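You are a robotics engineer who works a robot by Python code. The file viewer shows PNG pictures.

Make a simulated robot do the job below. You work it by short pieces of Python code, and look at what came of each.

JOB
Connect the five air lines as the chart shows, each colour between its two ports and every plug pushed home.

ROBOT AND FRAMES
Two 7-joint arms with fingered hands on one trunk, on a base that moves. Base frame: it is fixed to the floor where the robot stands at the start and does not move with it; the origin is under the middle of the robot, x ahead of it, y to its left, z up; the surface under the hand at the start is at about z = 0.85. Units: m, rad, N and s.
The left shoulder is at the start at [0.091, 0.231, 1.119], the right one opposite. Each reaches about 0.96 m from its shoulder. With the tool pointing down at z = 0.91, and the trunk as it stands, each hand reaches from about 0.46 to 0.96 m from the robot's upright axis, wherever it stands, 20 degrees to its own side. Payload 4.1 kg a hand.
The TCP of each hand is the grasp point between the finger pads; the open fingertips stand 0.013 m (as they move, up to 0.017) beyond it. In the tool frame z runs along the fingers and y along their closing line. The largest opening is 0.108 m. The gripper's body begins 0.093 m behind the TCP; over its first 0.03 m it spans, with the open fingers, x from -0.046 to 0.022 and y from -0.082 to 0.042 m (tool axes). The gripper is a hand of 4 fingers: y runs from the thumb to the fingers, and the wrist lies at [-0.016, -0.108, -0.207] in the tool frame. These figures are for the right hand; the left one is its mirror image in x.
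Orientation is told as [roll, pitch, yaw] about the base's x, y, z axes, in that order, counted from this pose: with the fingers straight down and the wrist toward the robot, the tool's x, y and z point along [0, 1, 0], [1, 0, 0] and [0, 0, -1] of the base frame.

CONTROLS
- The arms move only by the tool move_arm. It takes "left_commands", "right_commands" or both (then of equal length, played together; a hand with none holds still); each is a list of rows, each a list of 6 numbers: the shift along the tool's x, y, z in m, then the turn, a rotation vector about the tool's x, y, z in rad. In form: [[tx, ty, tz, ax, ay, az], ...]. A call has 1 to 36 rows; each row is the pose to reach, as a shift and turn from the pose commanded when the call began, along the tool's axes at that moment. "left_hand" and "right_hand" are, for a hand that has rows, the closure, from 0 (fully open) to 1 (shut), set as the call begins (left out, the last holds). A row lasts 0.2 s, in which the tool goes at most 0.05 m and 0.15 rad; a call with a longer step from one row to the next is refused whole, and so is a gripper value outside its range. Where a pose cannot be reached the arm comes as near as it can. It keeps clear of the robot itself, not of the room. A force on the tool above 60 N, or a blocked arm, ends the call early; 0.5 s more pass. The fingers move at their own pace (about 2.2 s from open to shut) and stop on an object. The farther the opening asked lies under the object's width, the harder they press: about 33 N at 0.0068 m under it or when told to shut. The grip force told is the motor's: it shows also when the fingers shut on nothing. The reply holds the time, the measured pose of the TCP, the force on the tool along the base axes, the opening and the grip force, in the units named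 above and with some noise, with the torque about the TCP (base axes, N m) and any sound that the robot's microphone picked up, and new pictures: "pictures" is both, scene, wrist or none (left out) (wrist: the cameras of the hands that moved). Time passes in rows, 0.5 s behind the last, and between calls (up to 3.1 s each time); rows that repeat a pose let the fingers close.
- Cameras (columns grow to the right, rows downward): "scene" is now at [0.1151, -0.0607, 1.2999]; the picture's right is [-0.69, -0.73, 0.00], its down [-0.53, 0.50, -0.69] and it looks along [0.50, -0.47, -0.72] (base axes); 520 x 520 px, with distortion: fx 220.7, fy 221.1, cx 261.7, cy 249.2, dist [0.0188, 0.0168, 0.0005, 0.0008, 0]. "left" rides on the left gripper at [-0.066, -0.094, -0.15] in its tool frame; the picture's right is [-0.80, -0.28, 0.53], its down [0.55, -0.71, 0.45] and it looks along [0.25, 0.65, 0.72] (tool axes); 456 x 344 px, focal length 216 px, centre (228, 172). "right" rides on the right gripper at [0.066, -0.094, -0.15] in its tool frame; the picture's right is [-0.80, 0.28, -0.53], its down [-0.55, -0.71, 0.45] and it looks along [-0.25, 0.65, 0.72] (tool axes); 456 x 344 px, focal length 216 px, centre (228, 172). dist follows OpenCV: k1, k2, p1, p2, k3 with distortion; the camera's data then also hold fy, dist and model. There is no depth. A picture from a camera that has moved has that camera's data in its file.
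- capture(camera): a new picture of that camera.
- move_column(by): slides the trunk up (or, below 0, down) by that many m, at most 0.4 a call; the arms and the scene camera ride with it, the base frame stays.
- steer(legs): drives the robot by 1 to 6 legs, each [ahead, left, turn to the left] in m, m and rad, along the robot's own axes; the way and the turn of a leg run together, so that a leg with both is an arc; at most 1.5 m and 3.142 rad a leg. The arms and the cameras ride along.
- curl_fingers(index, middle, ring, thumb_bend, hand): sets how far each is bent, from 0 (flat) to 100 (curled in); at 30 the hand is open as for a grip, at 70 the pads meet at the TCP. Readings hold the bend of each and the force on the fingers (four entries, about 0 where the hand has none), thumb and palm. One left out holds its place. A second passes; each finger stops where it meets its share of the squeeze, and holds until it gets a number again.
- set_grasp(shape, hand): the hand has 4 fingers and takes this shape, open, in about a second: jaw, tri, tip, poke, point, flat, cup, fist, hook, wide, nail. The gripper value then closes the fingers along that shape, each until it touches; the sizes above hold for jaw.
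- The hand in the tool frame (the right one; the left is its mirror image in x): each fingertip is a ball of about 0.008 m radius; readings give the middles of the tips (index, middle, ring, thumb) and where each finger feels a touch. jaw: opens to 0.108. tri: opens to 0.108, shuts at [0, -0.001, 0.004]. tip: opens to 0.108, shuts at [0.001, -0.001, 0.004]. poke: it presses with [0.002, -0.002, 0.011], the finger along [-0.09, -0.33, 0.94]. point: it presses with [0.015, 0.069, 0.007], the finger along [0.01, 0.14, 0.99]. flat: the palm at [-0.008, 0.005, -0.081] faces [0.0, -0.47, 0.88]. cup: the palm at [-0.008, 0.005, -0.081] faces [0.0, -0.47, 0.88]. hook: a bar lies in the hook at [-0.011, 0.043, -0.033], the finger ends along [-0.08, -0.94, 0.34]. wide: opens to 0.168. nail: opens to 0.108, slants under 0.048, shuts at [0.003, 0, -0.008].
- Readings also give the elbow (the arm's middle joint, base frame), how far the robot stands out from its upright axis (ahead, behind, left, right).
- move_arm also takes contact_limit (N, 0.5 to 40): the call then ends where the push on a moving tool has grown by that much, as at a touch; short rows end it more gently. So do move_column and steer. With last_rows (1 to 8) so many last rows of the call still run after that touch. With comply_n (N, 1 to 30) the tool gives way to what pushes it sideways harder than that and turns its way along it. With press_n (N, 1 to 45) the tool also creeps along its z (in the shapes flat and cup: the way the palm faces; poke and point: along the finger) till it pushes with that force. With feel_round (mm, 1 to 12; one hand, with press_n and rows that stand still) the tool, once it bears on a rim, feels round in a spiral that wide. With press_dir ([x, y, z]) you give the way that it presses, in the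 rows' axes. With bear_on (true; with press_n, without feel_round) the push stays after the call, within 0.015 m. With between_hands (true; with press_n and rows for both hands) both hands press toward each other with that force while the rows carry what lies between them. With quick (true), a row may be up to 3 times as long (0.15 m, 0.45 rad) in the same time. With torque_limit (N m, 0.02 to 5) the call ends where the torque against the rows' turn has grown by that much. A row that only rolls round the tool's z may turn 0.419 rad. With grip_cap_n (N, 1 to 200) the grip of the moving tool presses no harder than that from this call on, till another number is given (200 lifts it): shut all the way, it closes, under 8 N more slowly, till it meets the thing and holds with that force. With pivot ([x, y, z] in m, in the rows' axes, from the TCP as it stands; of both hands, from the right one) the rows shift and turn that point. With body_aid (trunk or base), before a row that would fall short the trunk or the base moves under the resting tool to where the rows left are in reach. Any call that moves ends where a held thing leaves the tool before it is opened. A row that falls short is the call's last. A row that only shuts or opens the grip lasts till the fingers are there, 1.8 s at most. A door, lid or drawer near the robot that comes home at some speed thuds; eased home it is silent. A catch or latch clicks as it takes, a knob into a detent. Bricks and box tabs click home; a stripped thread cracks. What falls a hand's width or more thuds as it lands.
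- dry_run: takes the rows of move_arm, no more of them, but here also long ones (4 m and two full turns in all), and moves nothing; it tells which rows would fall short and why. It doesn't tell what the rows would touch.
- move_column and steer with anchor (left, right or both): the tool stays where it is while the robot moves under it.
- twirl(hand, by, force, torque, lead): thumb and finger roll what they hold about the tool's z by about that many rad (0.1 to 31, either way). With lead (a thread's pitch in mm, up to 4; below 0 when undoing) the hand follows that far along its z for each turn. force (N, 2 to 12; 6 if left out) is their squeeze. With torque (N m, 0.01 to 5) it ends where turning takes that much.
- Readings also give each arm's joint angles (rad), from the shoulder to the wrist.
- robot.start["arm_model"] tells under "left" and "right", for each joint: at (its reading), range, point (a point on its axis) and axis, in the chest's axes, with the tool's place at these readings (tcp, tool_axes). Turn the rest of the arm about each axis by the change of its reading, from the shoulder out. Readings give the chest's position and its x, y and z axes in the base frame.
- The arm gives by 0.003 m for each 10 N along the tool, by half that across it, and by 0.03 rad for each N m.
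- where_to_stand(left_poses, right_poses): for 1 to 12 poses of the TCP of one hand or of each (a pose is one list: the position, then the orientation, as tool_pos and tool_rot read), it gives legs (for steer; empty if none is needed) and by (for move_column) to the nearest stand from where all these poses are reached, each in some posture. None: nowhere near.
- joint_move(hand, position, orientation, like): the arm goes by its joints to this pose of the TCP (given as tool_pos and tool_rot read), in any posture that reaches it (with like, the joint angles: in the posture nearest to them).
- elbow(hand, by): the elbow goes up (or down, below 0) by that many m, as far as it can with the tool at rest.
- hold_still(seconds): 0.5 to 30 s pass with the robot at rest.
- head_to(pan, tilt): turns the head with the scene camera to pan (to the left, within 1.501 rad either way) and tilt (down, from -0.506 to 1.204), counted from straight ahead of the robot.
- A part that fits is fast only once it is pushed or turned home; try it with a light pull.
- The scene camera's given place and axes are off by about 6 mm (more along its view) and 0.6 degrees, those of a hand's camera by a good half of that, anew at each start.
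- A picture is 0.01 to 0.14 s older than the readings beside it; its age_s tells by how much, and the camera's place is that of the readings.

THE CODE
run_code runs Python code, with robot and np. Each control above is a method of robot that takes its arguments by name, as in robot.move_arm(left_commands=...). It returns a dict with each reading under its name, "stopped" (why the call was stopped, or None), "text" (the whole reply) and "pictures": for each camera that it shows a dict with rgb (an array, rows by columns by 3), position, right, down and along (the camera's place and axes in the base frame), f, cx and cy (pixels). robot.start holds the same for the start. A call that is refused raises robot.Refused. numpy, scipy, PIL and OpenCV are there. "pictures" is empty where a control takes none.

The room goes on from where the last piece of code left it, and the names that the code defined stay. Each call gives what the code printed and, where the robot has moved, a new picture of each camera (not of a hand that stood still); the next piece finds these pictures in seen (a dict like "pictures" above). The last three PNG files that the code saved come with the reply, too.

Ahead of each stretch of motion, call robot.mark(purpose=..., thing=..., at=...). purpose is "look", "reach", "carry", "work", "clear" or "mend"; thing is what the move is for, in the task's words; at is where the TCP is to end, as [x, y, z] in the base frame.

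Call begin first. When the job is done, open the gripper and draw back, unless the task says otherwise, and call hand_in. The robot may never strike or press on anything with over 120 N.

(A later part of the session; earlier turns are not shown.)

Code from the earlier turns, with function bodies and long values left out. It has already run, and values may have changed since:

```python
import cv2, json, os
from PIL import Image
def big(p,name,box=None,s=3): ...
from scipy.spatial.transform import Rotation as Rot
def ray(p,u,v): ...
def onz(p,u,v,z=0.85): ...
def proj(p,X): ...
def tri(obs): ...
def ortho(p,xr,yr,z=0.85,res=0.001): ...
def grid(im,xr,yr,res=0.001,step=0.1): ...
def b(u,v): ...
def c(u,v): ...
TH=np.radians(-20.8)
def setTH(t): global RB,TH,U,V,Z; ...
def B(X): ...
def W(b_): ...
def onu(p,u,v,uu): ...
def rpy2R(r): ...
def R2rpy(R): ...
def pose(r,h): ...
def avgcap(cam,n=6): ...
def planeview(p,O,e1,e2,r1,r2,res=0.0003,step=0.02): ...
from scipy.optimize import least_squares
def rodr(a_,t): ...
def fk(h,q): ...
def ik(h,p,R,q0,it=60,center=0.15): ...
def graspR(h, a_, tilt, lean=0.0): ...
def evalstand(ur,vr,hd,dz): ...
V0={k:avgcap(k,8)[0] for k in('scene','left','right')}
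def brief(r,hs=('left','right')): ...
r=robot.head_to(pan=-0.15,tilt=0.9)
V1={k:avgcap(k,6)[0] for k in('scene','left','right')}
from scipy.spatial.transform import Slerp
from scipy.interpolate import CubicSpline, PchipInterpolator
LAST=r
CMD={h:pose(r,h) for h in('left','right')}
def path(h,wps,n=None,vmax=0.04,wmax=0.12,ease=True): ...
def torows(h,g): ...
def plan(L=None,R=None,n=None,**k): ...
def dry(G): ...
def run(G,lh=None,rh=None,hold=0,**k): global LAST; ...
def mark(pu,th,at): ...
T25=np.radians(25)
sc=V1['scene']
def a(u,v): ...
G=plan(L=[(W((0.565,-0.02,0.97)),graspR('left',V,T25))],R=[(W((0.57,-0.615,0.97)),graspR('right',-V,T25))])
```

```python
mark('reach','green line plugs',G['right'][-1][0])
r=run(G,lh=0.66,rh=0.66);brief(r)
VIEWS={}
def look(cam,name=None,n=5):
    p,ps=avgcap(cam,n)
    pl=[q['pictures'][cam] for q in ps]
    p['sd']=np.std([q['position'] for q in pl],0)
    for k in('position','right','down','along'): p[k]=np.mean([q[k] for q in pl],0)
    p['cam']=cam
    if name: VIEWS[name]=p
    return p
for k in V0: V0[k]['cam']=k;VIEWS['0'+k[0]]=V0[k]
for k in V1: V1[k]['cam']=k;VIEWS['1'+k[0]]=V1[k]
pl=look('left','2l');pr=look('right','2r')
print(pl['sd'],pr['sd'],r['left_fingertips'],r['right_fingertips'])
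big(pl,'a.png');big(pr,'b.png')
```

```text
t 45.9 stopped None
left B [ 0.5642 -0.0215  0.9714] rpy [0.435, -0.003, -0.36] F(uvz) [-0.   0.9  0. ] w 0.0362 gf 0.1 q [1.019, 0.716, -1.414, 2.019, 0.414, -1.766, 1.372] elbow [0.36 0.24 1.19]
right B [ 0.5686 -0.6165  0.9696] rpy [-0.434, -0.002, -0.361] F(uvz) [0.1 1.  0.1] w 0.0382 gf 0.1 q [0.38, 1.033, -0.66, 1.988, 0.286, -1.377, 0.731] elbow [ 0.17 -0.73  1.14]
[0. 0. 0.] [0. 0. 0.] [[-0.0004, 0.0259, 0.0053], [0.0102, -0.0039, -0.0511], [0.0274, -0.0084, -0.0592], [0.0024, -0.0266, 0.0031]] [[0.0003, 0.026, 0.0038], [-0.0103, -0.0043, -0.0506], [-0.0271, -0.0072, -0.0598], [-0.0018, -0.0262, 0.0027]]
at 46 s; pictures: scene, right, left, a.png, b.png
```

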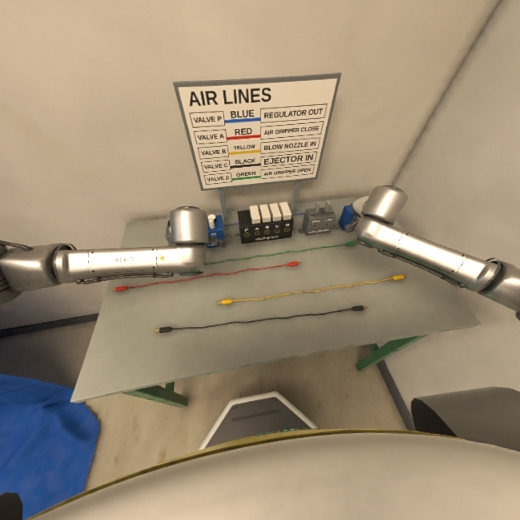

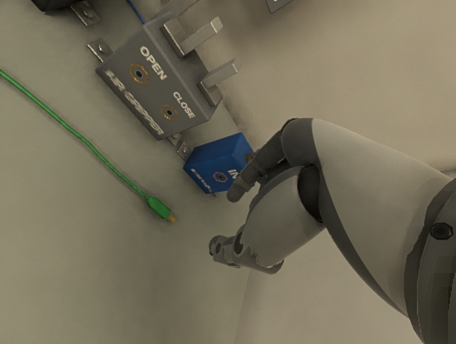

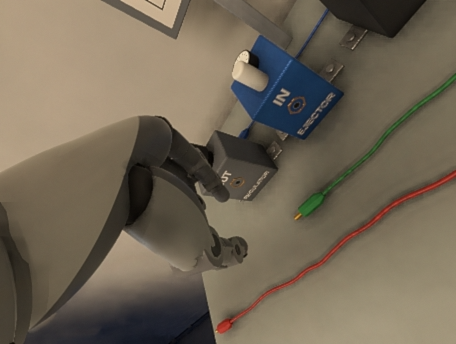

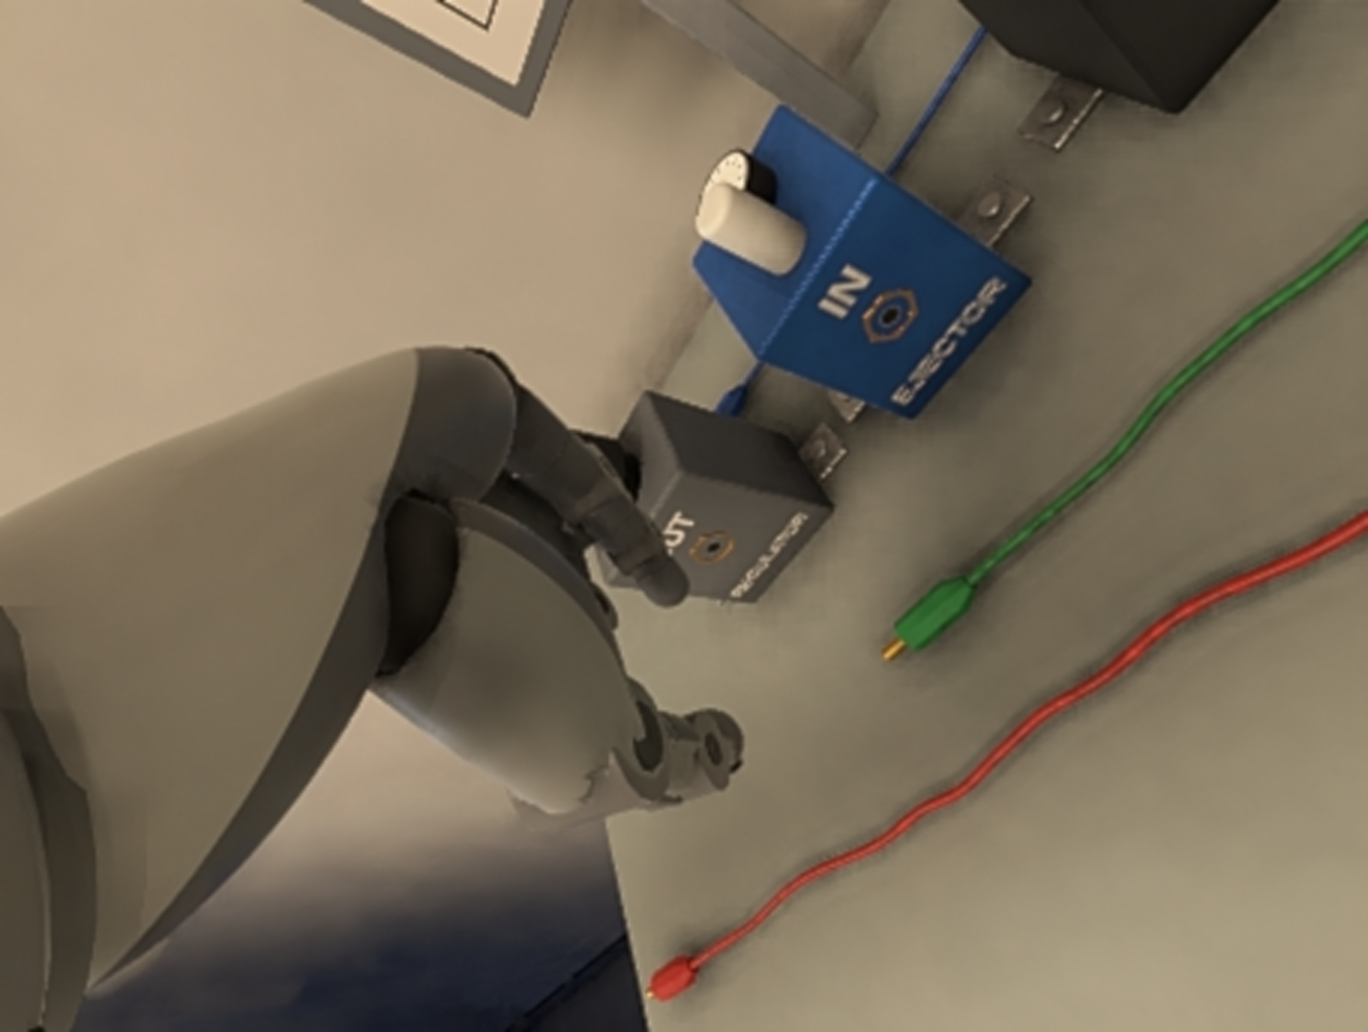

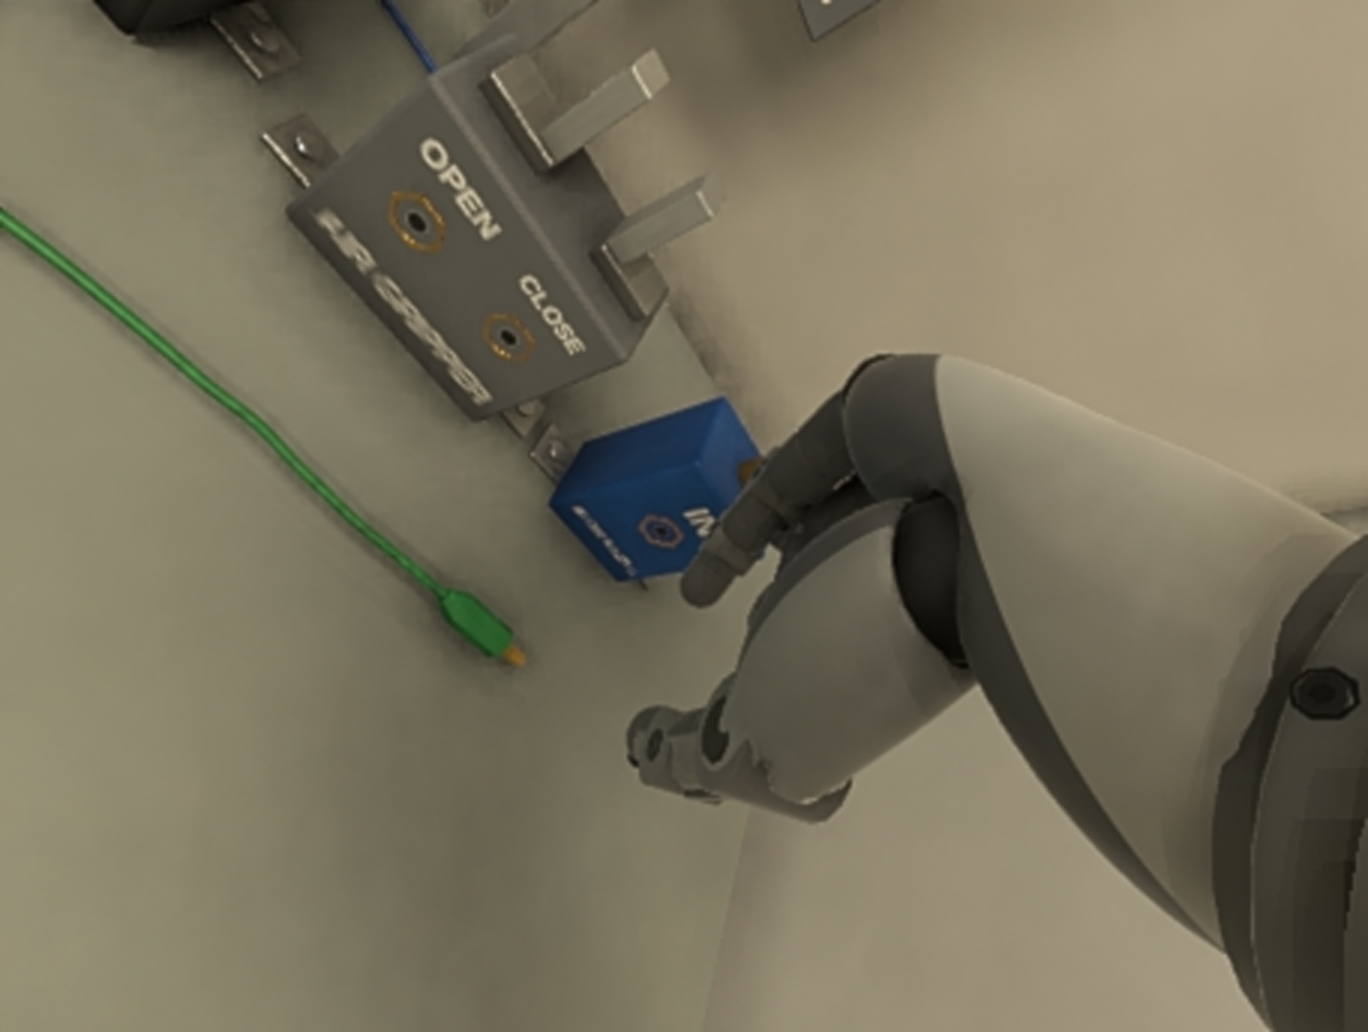

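```python
def crops(items,name,half=14,s=8,cols=6):
    T=[]
    for lab,p,u,v in items:
        M=np.array([[1/s,0,u-half+0.5/s],[0,1/s,v-half+0.5/s]])
        im=cv2.warpAffine(p['rgb'],M,(2*half*s,2*half*s),flags=cv2.INTER_CUBIC|cv2.WARP_INVERSE_MAP)
        im=im.astype(float);lo,hi=np.percentile(im,[0.5,99.8]);im=np.clip((im-lo*0.7)/(hi-lo*0.7)*255,0,255).astype(np.uint8)
        cc=half*s
        for d in((1,0),(-1,0),(0,1),(0,-1)): cv2.line(im,(cc+d[0]*5,cc+d[1]*5),(cc+d[0]*12,cc+d[1]*12),(0,255,255),1)
        cv2.putText(im,lab,(2,12),0,0.45,(255,0,255),1);im[-1]=255;im[:,-1]=255;T.append(im)
    while len(T)%cols:T.append(np.zeros_like(T[0]))
    Image.fromarray(np.vstack([np.hstack(T[i:i+cols]) for i in range(0,len(T),cols)])).save(name)
def s3(u,v): return ((u+.5)/3-.5,(v+.5)/3-.5)
OBS={}
def addobs(view,d,f=s3):
    for k,uv in d.items(): OBS[(view,k)]=np.array(f(*uv) if f else uv,float)
addobs('2l',dict(EJ=(889,316),OUT=(712,547),ejBR=(1030,283),ejBL=(911,419),ejTR=(877,178),ejTL=(762,357),ejTRb=(781,105),ejTLb=(694,263),rgBR=(833,505),rgBL=(753,601),rgTR=(683,470),rgTRb=(649,392),vBL=(1178,112),chBL=(528,117),gLtip=(886,656)))
addobs('2r',dict(OPEN=(417,221),CLOSE=(508,337),NOZ=(661,531),grBL=(286,210),grBR=(476,421),grTL=(431,78),grTR=(626,360),nzBL=(551,504),nzBR=(620,581),nzTL=(699,459),nzTLb=(723,397),vBR=(131,35),chBR=(813,40),gRtip=(522,663)))
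addobs('0r',dict(OUT=(190,190),EJ=(316,336),P=(434,471),A=(471,515),B=(510,558),C=(547,602),D=(585,645),NOZ=(848,952),gLtip=(91,291),rRtip=(436,836),rgTR=(231,183),rgTRb=(316,175),rgTL=(155,98),rgBR=(231,284),ejTR=(352,333),ejTL=(288,255),ejTRb=(458,306),ejBR=(342,413),vBL=(399,481),vBR=(579,687),vTL=(430,414),vTLb=(524,369),grBL=(634,750),nzBL=(775,913),nzTLb=(886,852),nzTR=(925,988),nzTL=(869,933),chBL=(505,149)))
addobs('0l',dict(OUT=(1210,556),rgTR=(1290,512),rgTL=(1133,541),rgBL=(1143,597),rgBR=(1275,571),rgTLb=(1105,466),chBL=(1334,192),gLtip=(1305,688),rLtip=(912,817)))
crops([(f'{v} {k}',VIEWS[v],*uv) for (v,k),uv in OBS.items() if v[0]=='2'],'a.png')
crops([(f'{v} {k}',VIEWS[v],*uv) for (v,k),uv in OBS.items() if v[0]=='0'],'b.png',cols=7,half=12)
```

```text
at 46 s; pictures: a.png, b.png
```

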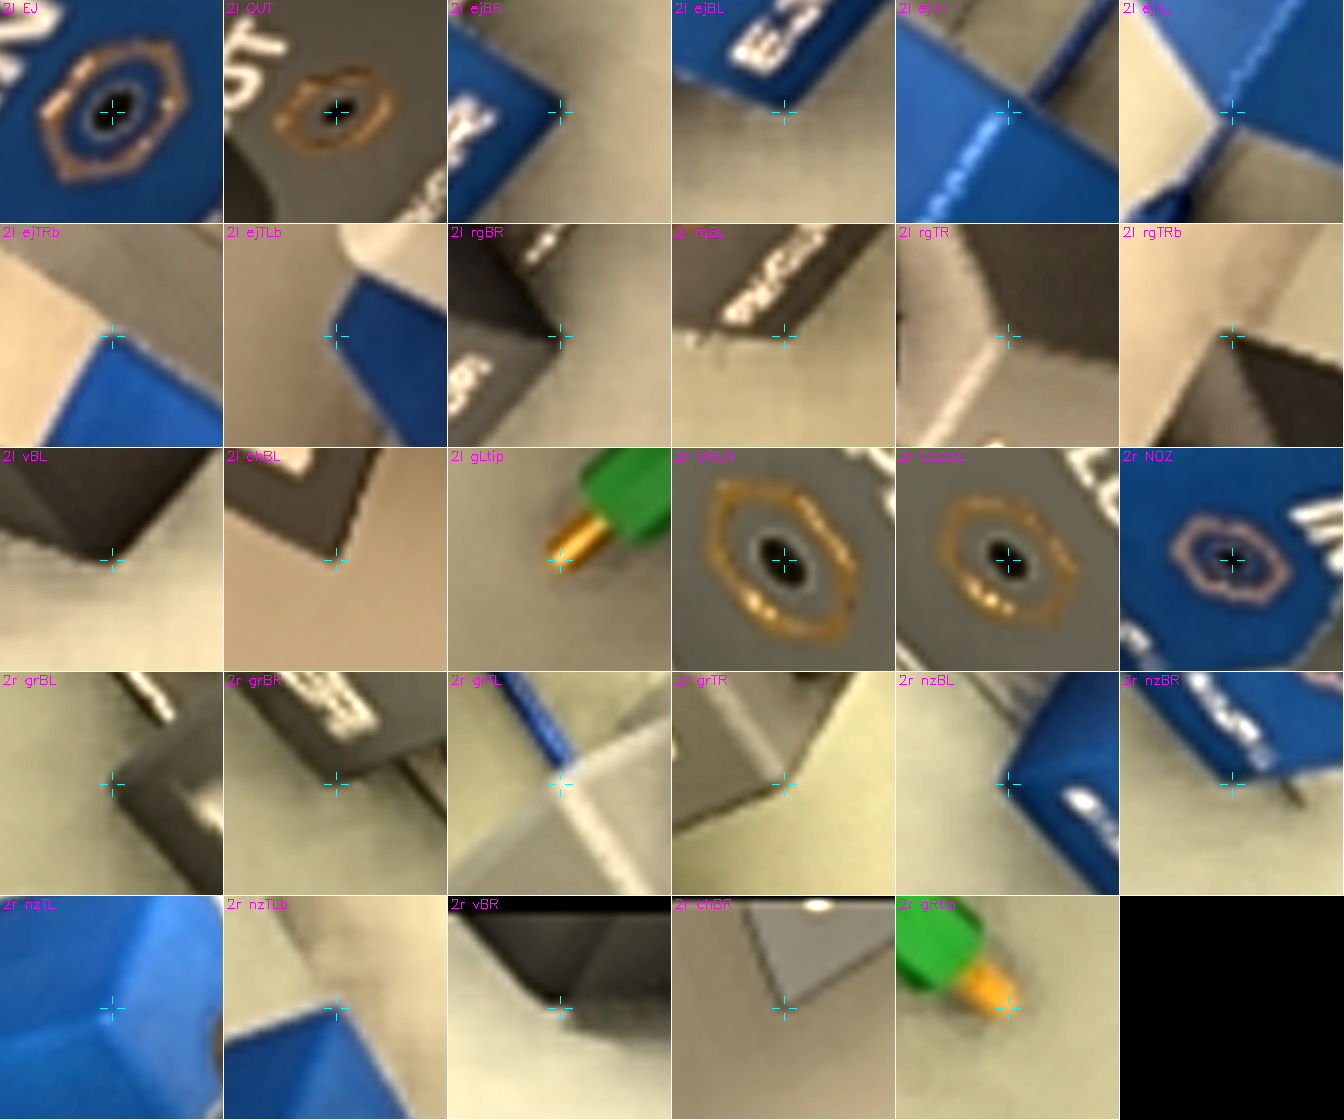

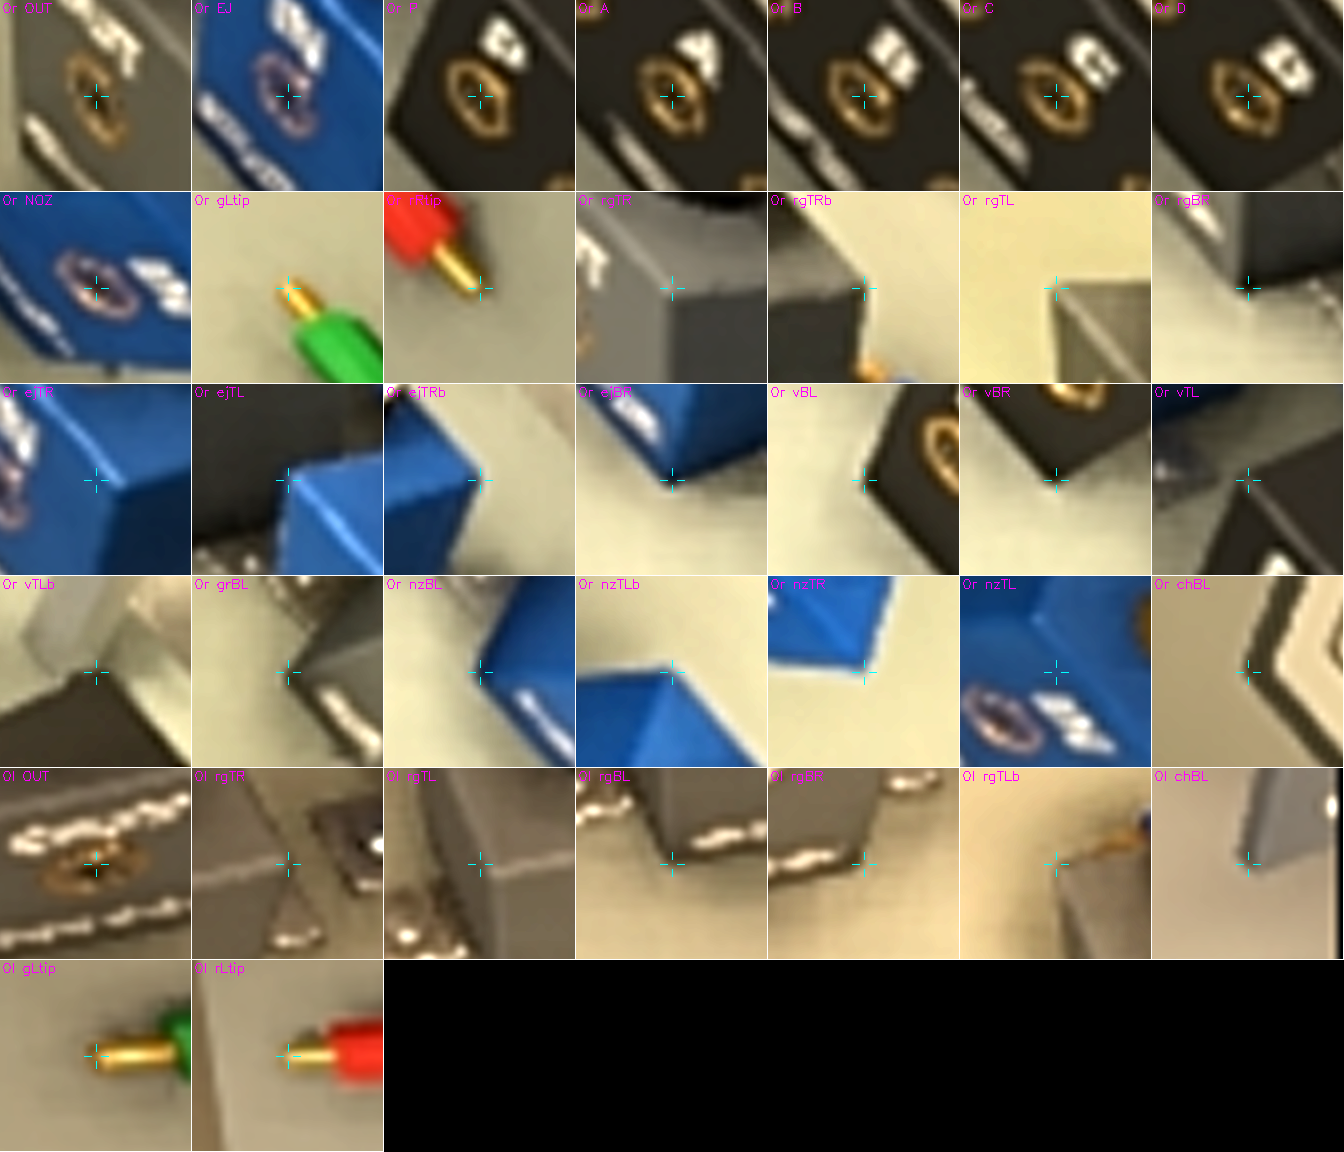

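```python
def adj(view,d):
    for k,e in d.items(): OBS[(view,k)]=OBS[(view,k)]+e
adj('2l',dict(EJ=(.2,-.1),OUT=(.1,-.1),ejBR=(.5,0),ejBL=(0,.2),ejTR=(-.2,-.3),ejTL=(-1,.5),ejTRb=(0,-.8),ejTLb=(-.9,-.2),rgBR=(0,.8),rgBL=(0,.2),rgTR=(-.8,0),rgTRb=(-.6,-.9),vBL=(.3,.3),chBL=(.2,.2),gLtip=(-.6,.3)))
adj('2r',dict(OPEN=(-.2,.2),grTL=(-.4,-1),grTR=(.3,.5),nzBL=(-.8,0),nzBR=(0,.2),nzTL=(-.8,1.2),nzTLb=(.2,-1),gRtip=(0,-.3)))
adj('0r',dict(OUT=(0,.5),EJ=(-.2,-.2),P=(-.2,.2),B=(-.3,.3),D=(-.2,.2),NOZ=(0,-.1),rgTR=(-.2,.5),rgTL=(-.8,-.6),rgBR=(-.5,.8),ejTR=(3,1),ejTL=(0,-1),ejBR=(0,.8),vTL=(-.5,-.8),vTLb=(.3,-.5),nzTLb=(0,-.8),nzTR=(.3,0),nzTL=(-2.5,-6.5),chBL=(-.4,0)))
adj('0l',dict(OUT=(-.3,.2),rgTR=(0,-.3),rgTL=(1.8,1.5),rgBL=(-.5,0),rgBR=(-.2,.5),gLtip=(-.5,0)))
def a0(u,v): return (60+(u+.5)/3-.5,(v+.5)/3-.5)
addobs('0s',dict(OUT=(339,673),EJ=(474,639),P=(590,609),A=(625,601),B=(658,593),C=(690,585),D=(722,577),OPEN=(809,554),CLOSE=(843,546),NOZ=(921,526),gLtip=(395,756),rRtip=(802,677),rLtip=(70,904),gRtip=(950,593),chBL=(393,468),chBR=(781,402)),a0)
def a1(u,v): return (60+(u+.5)/3-.5,60+(v+.5)/3-.5)
addobs('1s',dict(OUT=(360,548),EJ=(465,535),P=(562,523),A=(593,519),B=(623,515),C=(652,512),D=(682,508),OPEN=(766,497),CLOSE=(801,493),NOZ=(883,483),gLtip=(386,617),rRtip=(724,608),rLtip=(158,689),gRtip=(893,549),chBL=(425,391)),a1)
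PORTS=['OUT','EJ','P','A','B','C','D','OPEN','CLOSE','NOZ']
PAR=dict(dth=0.,uf=0.662,zt=0.85,zp=0.897,ztop=0.935,OUT=0.022,EJ=-0.103,P=-0.227,pitch=0.0385,OPEN=-0.49,CLOSE=-0.54,NOZ=-0.642,
 rgL=0.058,rgR=-0.015,rgb=0.73,ejL=-0.07,ejR=-0.138,ejb=0.73,vL=-0.2,vR=-0.41,vb=0.73,grL=-0.46,grR=-0.57,grb=0.73,nzL=-0.615,nzR=-0.67,nzb=0.73)
FREE={}
for c_ in('left','right','scene'):
    for i in range(7): PAR[f'{c_}{i}']=0.
def ptB(k,Q):
    if k in('P','A','B','C','D'): return np.array([Q['uf'],Q['P']-Q['pitch']*'PABCD'.index(k),Q['zp']])
    if k in PORTS: return np.array([Q['uf'],Q[k],Q['zp']])
    for d in('rg','ej','gr','nz','v'):
        if k.startswith(d) and k[len(d):][:2] in('BL','BR','TL','TR'):
            s=k[len(d):]
            return np.array([Q[d+'b'] if s.endswith('b') else Q['uf'],Q[d+s[1]],Q['zt'] if s[0]=='B' else Q['ztop']])
    return None
def ptW(k,Q=None):
    Q=Q or PAR
    b_=ptB(k,Q)
    if b_ is None: return W([Q[k+'_u'],Q[k+'_v'],Q[k+'_z']])
    b_=b_.copy();b_[0]-=Q['dth']*(b_[1]+0.3);return W(b_)
def corr(p,Q=None):
    Q=Q or PAR;c_=p['cam'];e=np.array([Q[f'{c_}{i}'] for i in range(7)])
    M=np.stack([p['right'],p['down'],p['along']],1)
    uu,_,vv=np.linalg.svd(M);M=uu@vv
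    M2=M@Rot.from_rotvec(e[3:6]).as_matrix()
    q=dict(p);q['position']=p['position']+M@e[:3];q['right'],q['down'],q['along']=M2.T;q['f']=p['f']*(1+e[6])
    if 'fy' in p:q['fy']=p['fy']*(1+e[6])
    return q
EXTRA=[]
def BA(show=True,skip=()):
    for (v,k) in OBS:
        if ptB(k,PAR) is None and k+'_u' not in PAR:
            o=[(VIEWS[v2],*uv) for (v2,k2),uv in OBS.items() if k2==k]
            X=B(tri(o)[0]) if len(o)>1 else B(onz(*o[0],0.858))
            PAR[k+'_u'],PAR[k+'_v'],PAR[k+'_z']=X
    keys=list(PAR);x0=np.array([PAR[k] for k in keys])
    OB=[(v,k,uv) for (v,k),uv in OBS.items() if v not in skip]
    def f(x):
        Q=dict(zip(keys,x));C={v:corr(VIEWS[v],Q) for v in set(o[0] for o in OB)};res=[]
        for v,k,uv in OB:
            sg=0.3 if k in PORTS else 0.7
            if v[-1]=='s':sg*=1.5
            res+=list((proj(C[v],ptW(k,Q))[0]-uv)/sg)
        for c_,st,sr in(('left',.0025,.004),('right',.0025,.004),('scene',.006,.008)):
            res+=[Q[f'{c_}{i}']/st for i in range(3)]+[Q[f'{c_}{i}']/sr for i in range(3,6)]+[Q[c_+'6']/0.002]
        for fn in EXTRA: res+=list(np.ravel(fn(Q)))
        return np.r_[res,(x-x0)/0.1]
    s=least_squares(f,x0,loss='soft_l1',f_scale=1.5,x_scale=0.001)
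    PAR.update(zip(keys,s.x));sd=np.sqrt(np.diag(np.linalg.inv(s.jac.T@s.jac)))
    if show:
        print(' '.join(f'{k}={PAR[k]*1000:.1f}±{e*1000:.1f}' for k,e in zip(keys,sd)))
        for v in sorted(set(o[0] for o in OB)):
            C=corr(VIEWS[v]);E={k:proj(C,ptW(k))[0]-uv for v2,k,uv in OB if v2==v}
            print(v,'rms %.2f'%np.sqrt(np.mean(np.square(list(E.values())))),{k:e.round(1).tolist() for k,e in E.items() if np.abs(e).max()>(0.5 if k in PORTS else 1.0)})
BA()
```

```text
dth=14.7±2.2 uf=658.5±1.6 zt=852.8±1.5 zp=900.9±1.4 ztop=941.0±1.4 OUT=19.8±1.4 EJ=-106.4±1.4 P=-226.0±1.3 pitch=38.4±0.2 OPEN=-489.8±1.2 CLOSE=-537.9±1.3 NOZ=-649.5±1.8 rgL=55.4±1.5 rgR=-17.3±1.5 rgb=715.9±1.9 ejL=-72.7±1.5 ejR=-140.4±1.4 ejb=735.9±2.1 vL=-203.8±1.5 vR=-403.9±1.2 vb=744.1±2.7 grL=-462.8±1.2 grR=-564.8±1.5 grb=730.0±100.0 nzL=-617.0±1.7 nzR=-679.1±2.1 nzb=707.1±2.3 left0=-1.4±1.5 left1=-1.4±1.6 left2=-0.7±1.7 left3=-3.0±3.3 left4=0.4±2.6 left5=5.8±2.2 left6=-0.2±2.0 right0=-0.8±1.6 right1=-0.7±1.6 right2=-6.4±1.4 right3=6.1±1.9 right4=-4.4±2.5 right5=0.7±2.0 right6=-0.3±2.0 scene0=3.7±3.1 scene1=8.2±3.3 scene2=13.6±2.5 scene3=9.3±4.1 scene4=3.9±3.4 scene5=5.1±2.3 scene6=0.2±2.0 chBL_u=799.3±2.2 chBL_v=-79.7±1.6 chBL_z=1010.7±1.7 gLtip_u=579.9±1.7 gLtip_v=-3.8±1.5 gLtip_z=855.9±1.9 chBR_u=801.1±7.1 chBR_v=-520.4±1.6 chBR_z=1011.6±2.2 gRtip_u=591.8±4.3 gRtip_v=-647.4±5.4 gRtip_z=853.1±7.4 rRtip_u=532.9±2.2 rRtip_v=-406.2±1.9 rRtip_z=851.4±4.8 rLtip_u=521.7±2.4 rLtip_v=235.7±2.2 rLtip_z=854.7±4.5
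0l rms 0.41 {'rgTR': [1.3, -0.1]}
0r rms 0.44 {'vBR': [0.0, 1.5], 'grBL': [-0.5, 1.1]}
0s rms 0.27 {}
1s rms 0.18 {}
2l rms 0.41 {'rgBL': [-1.0, 0.7]}
2r rms 0.24 {}
at 46 s; pictures: none, as the robot has not moved
```

```python
setTH(np.radians(-20.0));PAR['dth']=0.
for d in('rg','ej','gr','nz','v'): PAR[d+'du']=0.;PAR[d+'dz']=0.;PAR[d+'dt']=0.
DEV=dict(OUT='rg',EJ='ej',P='v',A='v',B='v',C='v',D='v',OPEN='gr',CLOSE='gr',NOZ='nz')
def ptB(k,Q):
    if k in PORTS:
        d=DEV[k];v_=Q['P']-Q['pitch']*'PABCD'.index(k) if d=='v' else Q[k]
        return np.array([Q['uf']+Q[d+'du'],v_,Q['zp']+Q[d+'dz']])
    for d in('rg','ej','gr','nz','v'):
        if k.startswith(d) and k[len(d):][:2] in('BL','BR','TL','TR'):
            s=k[len(d):]
            return np.array([Q[d+'b'] if s.endswith('b') else Q['uf']+Q[d+'du'],Q[d+s[1]],Q['zt'] if s[0]=='B' else Q['ztop']+Q[d+'dt']])
    return None
EXTRA=[lambda Q:[[Q[d+'du']/0.0007,Q[d+'dz']/0.0005,Q[d+'dt']/0.002] for d in('rg','ej','gr','nz','v')], lambda Q:[(Q['zt']-0.85)/0.003]]
BA()
def topview(p,c,z,hw=(0.06,0.035),res=0.00012,step=0.01):
    # image right = -v, image down = -u ; labels are offsets from c in mm
    return planeview(corr(p),W((c[0],c[1],z)),-V,-U,(-hw[0],hw[0]),(-hw[1],hw[1]),res,step)
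Image.fromarray(np.vstack([topview(VIEWS['2l'],(0.585,-0.02),PAR['zt']+0.006),topview(VIEWS['2r'],(0.60,-0.61),PAR['zt']+0.006)])).save('a.png')
```

```text
dth=2.4±2.6 uf=654.6±1.7 zt=852.3±1.4 zp=900.4±1.3 ztop=940.7±1.6 OUT=10.9±1.4 EJ=-115.2±1.4 P=-234.8±1.4 pitch=38.4±0.2 OPEN=-498.9±1.2 CLOSE=-547.1±1.4 NOZ=-658.8±1.9 rgL=46.4±1.5 rgR=-26.2±1.5 rgb=712.5±2.1 ejL=-81.7±1.5 ejR=-149.5±1.5 ejb=732.7±2.3 vL=-212.7±1.5 vR=-412.8±1.2 vb=740.1±2.8 grL=-471.8±1.2 grR=-574.0±1.6 grb=730.0±100.0 nzL=-626.4±1.8 nzR=-688.4±2.1 nzb=702.7±2.4 left0=-1.1±1.5 left1=-1.4±1.7 left2=-0.5±1.7 left3=-4.3±3.6 left4=-0.2±2.6 left5=4.9±2.3 left6=0.1±2.0 right0=-0.8±1.6 right1=-1.2±1.6 right2=-6.0±1.4 right3=5.9±2.1 right4=-4.9±2.7 right5=-0.2±2.1 right6=-0.4±2.0 scene0=3.2±3.1 scene1=8.6±3.4 scene2=14.1±2.4 scene3=9.7±4.1 scene4=4.1±3.4 scene5=4.7±2.4 scene6=0.2±2.0 chBL_u=798.1±2.2 chBL_v=-90.4±1.6 chBL_z=1010.3±1.6 gLtip_u=579.6±1.8 gLtip_v=-11.8±1.5 gLtip_z=855.7±1.9 chBR_u=794.3±7.1 chBR_v=-531.3±1.7 chBR_z=1011.2±2.2 gRtip_u=583.3±4.3 gRtip_v=-655.7±5.5 gRtip_z=852.6±7.4 rRtip_u=527.5±2.2 rRtip_v=-413.4±1.9 rRtip_z=850.9±4.8 rLtip_u=524.5±2.5 rLtip_v=228.3±2.2 rLtip_z=854.8±4.5 rgdu=0.1±0.6 rgdz=0.3±0.5 rgdt=-0.1±1.1 ejdu=0.0±0.5 ejdz=0.1±0.4 ejdt=-0.2±1.1 grdu=0.0±0.5 grdz=-0.1±0.4 grdt=-0.3±1.1 nzdu=-0.2±0.6 nzdz=-0.2±0.5 nzdt=-0.2±1.2 vdu=0.0±0.4 vdz=-0.1±0.4 vdt=0.8±1.6
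0l rms 0.38 {'rgTR': [1.3, -0.0]}
0r rms 0.40 {'vBR': [0.0, 1.5], 'grBL': [-0.5, 1.1]}
0s rms 0.27 {'P': [0.0, 0.5]}
1s rms 0.19 {}
2l rms 0.38 {}
2r rms 0.20 {}
at 46 s; pictures: a.png
```

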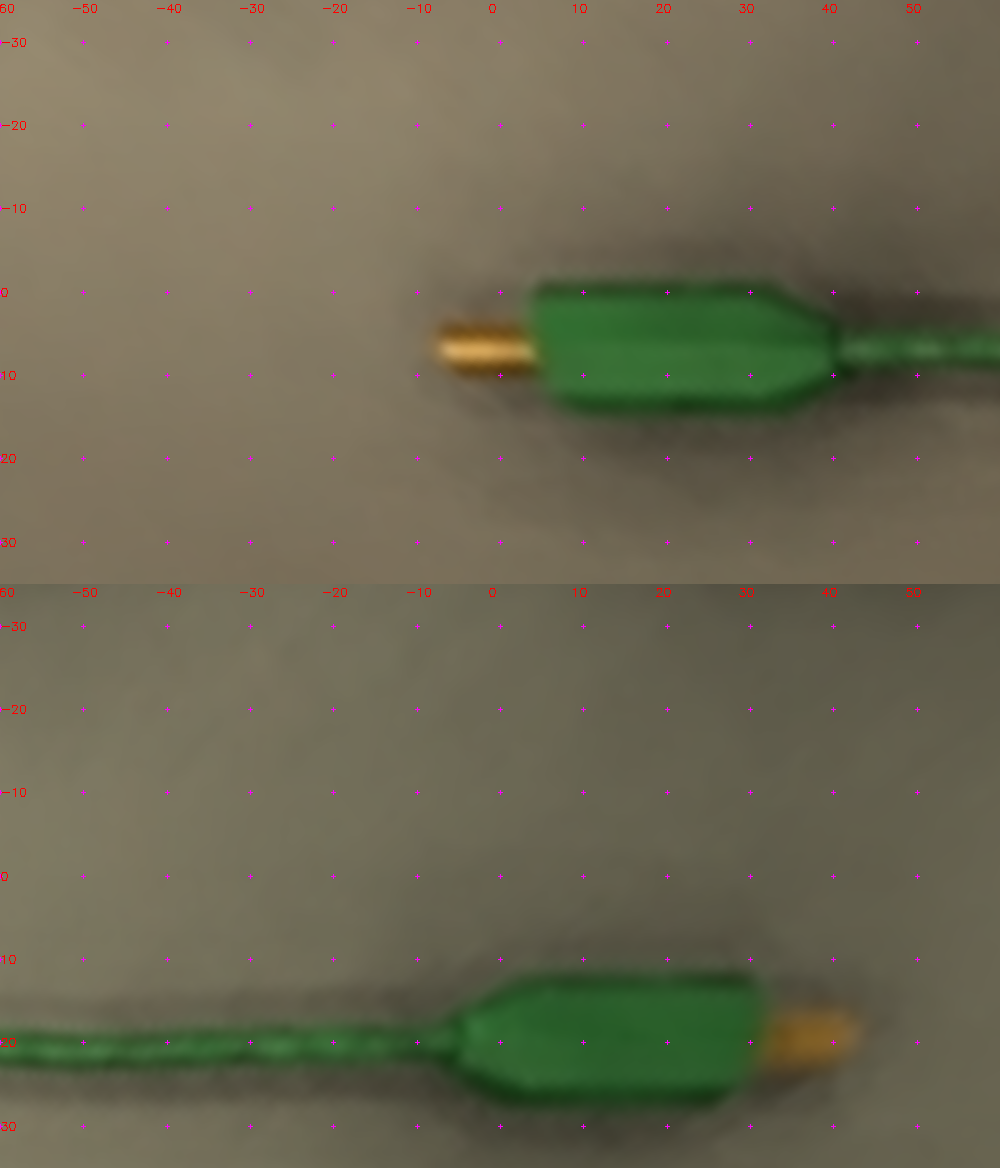

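```python
PP=np.array([0,0,0.0035])
def at_pp(b_,R): return (W(b_)-R@PP,R)
RL=graspR('left',V,T25);RR=graspR('right',-V,T25)
G=plan(L=[at_pp((0.578,-0.0415,0.8665),RL)],R=[at_pp((0.5805,-0.624,0.8665),RR)],vmax=0.022)
mark('reach','green line plugs',G['right'][-1][0])
r=run(G,lh=0.72,rh=0.72);brief(r)
pl=look('left','3l');pr=look('right','3r')
print(r['left_fingertips'],r['right_fingertips'])
big(pl,'a.png');big(pr,'b.png')
Image.fromarray(np.vstack([topview(pl,(0.578,-0.0415),PAR['zt']+0.006),topview(pr,(0.5805,-0.624),PAR['zt']+0.006)])).save('c.png')
```

```text
t 47.4 stopped None
left B [ 0.5774 -0.0437  0.8708] rpy [0.441, 0.002, -0.35] F(uvz) [ 0.3 -0.4 -1.4] w 0.0312 gf 0.1 q [0.948, 0.597, -1.522, 1.765, 0.305, -1.606, 1.421] elbow [0.36 0.2  1.15]
right B [ 0.5792 -0.622   0.8686] rpy [-0.432, 0.0, -0.345] F(uvz) [-0.8  0.5 -0.8] w 0.0312 gf 0.0 q [0.358, 0.904, -0.756, 1.733, 0.143, -1.173, 0.752] elbow [ 0.17 -0.7   1.1 ]
[[-0.0003, 0.022, 0.0045], [0.009, -0.0037, -0.0512], [0.0268, -0.0086, -0.0602], [0.0017, -0.0246, 0.0034]] [[0.0003, 0.0217, 0.0028], [-0.0088, -0.0038, -0.0507], [-0.0267, -0.0079, -0.0592], [-0.0005, -0.0227, 0.0034]]
at 47 s; pictures: scene, right, left, a.png, b.png, c.png
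```

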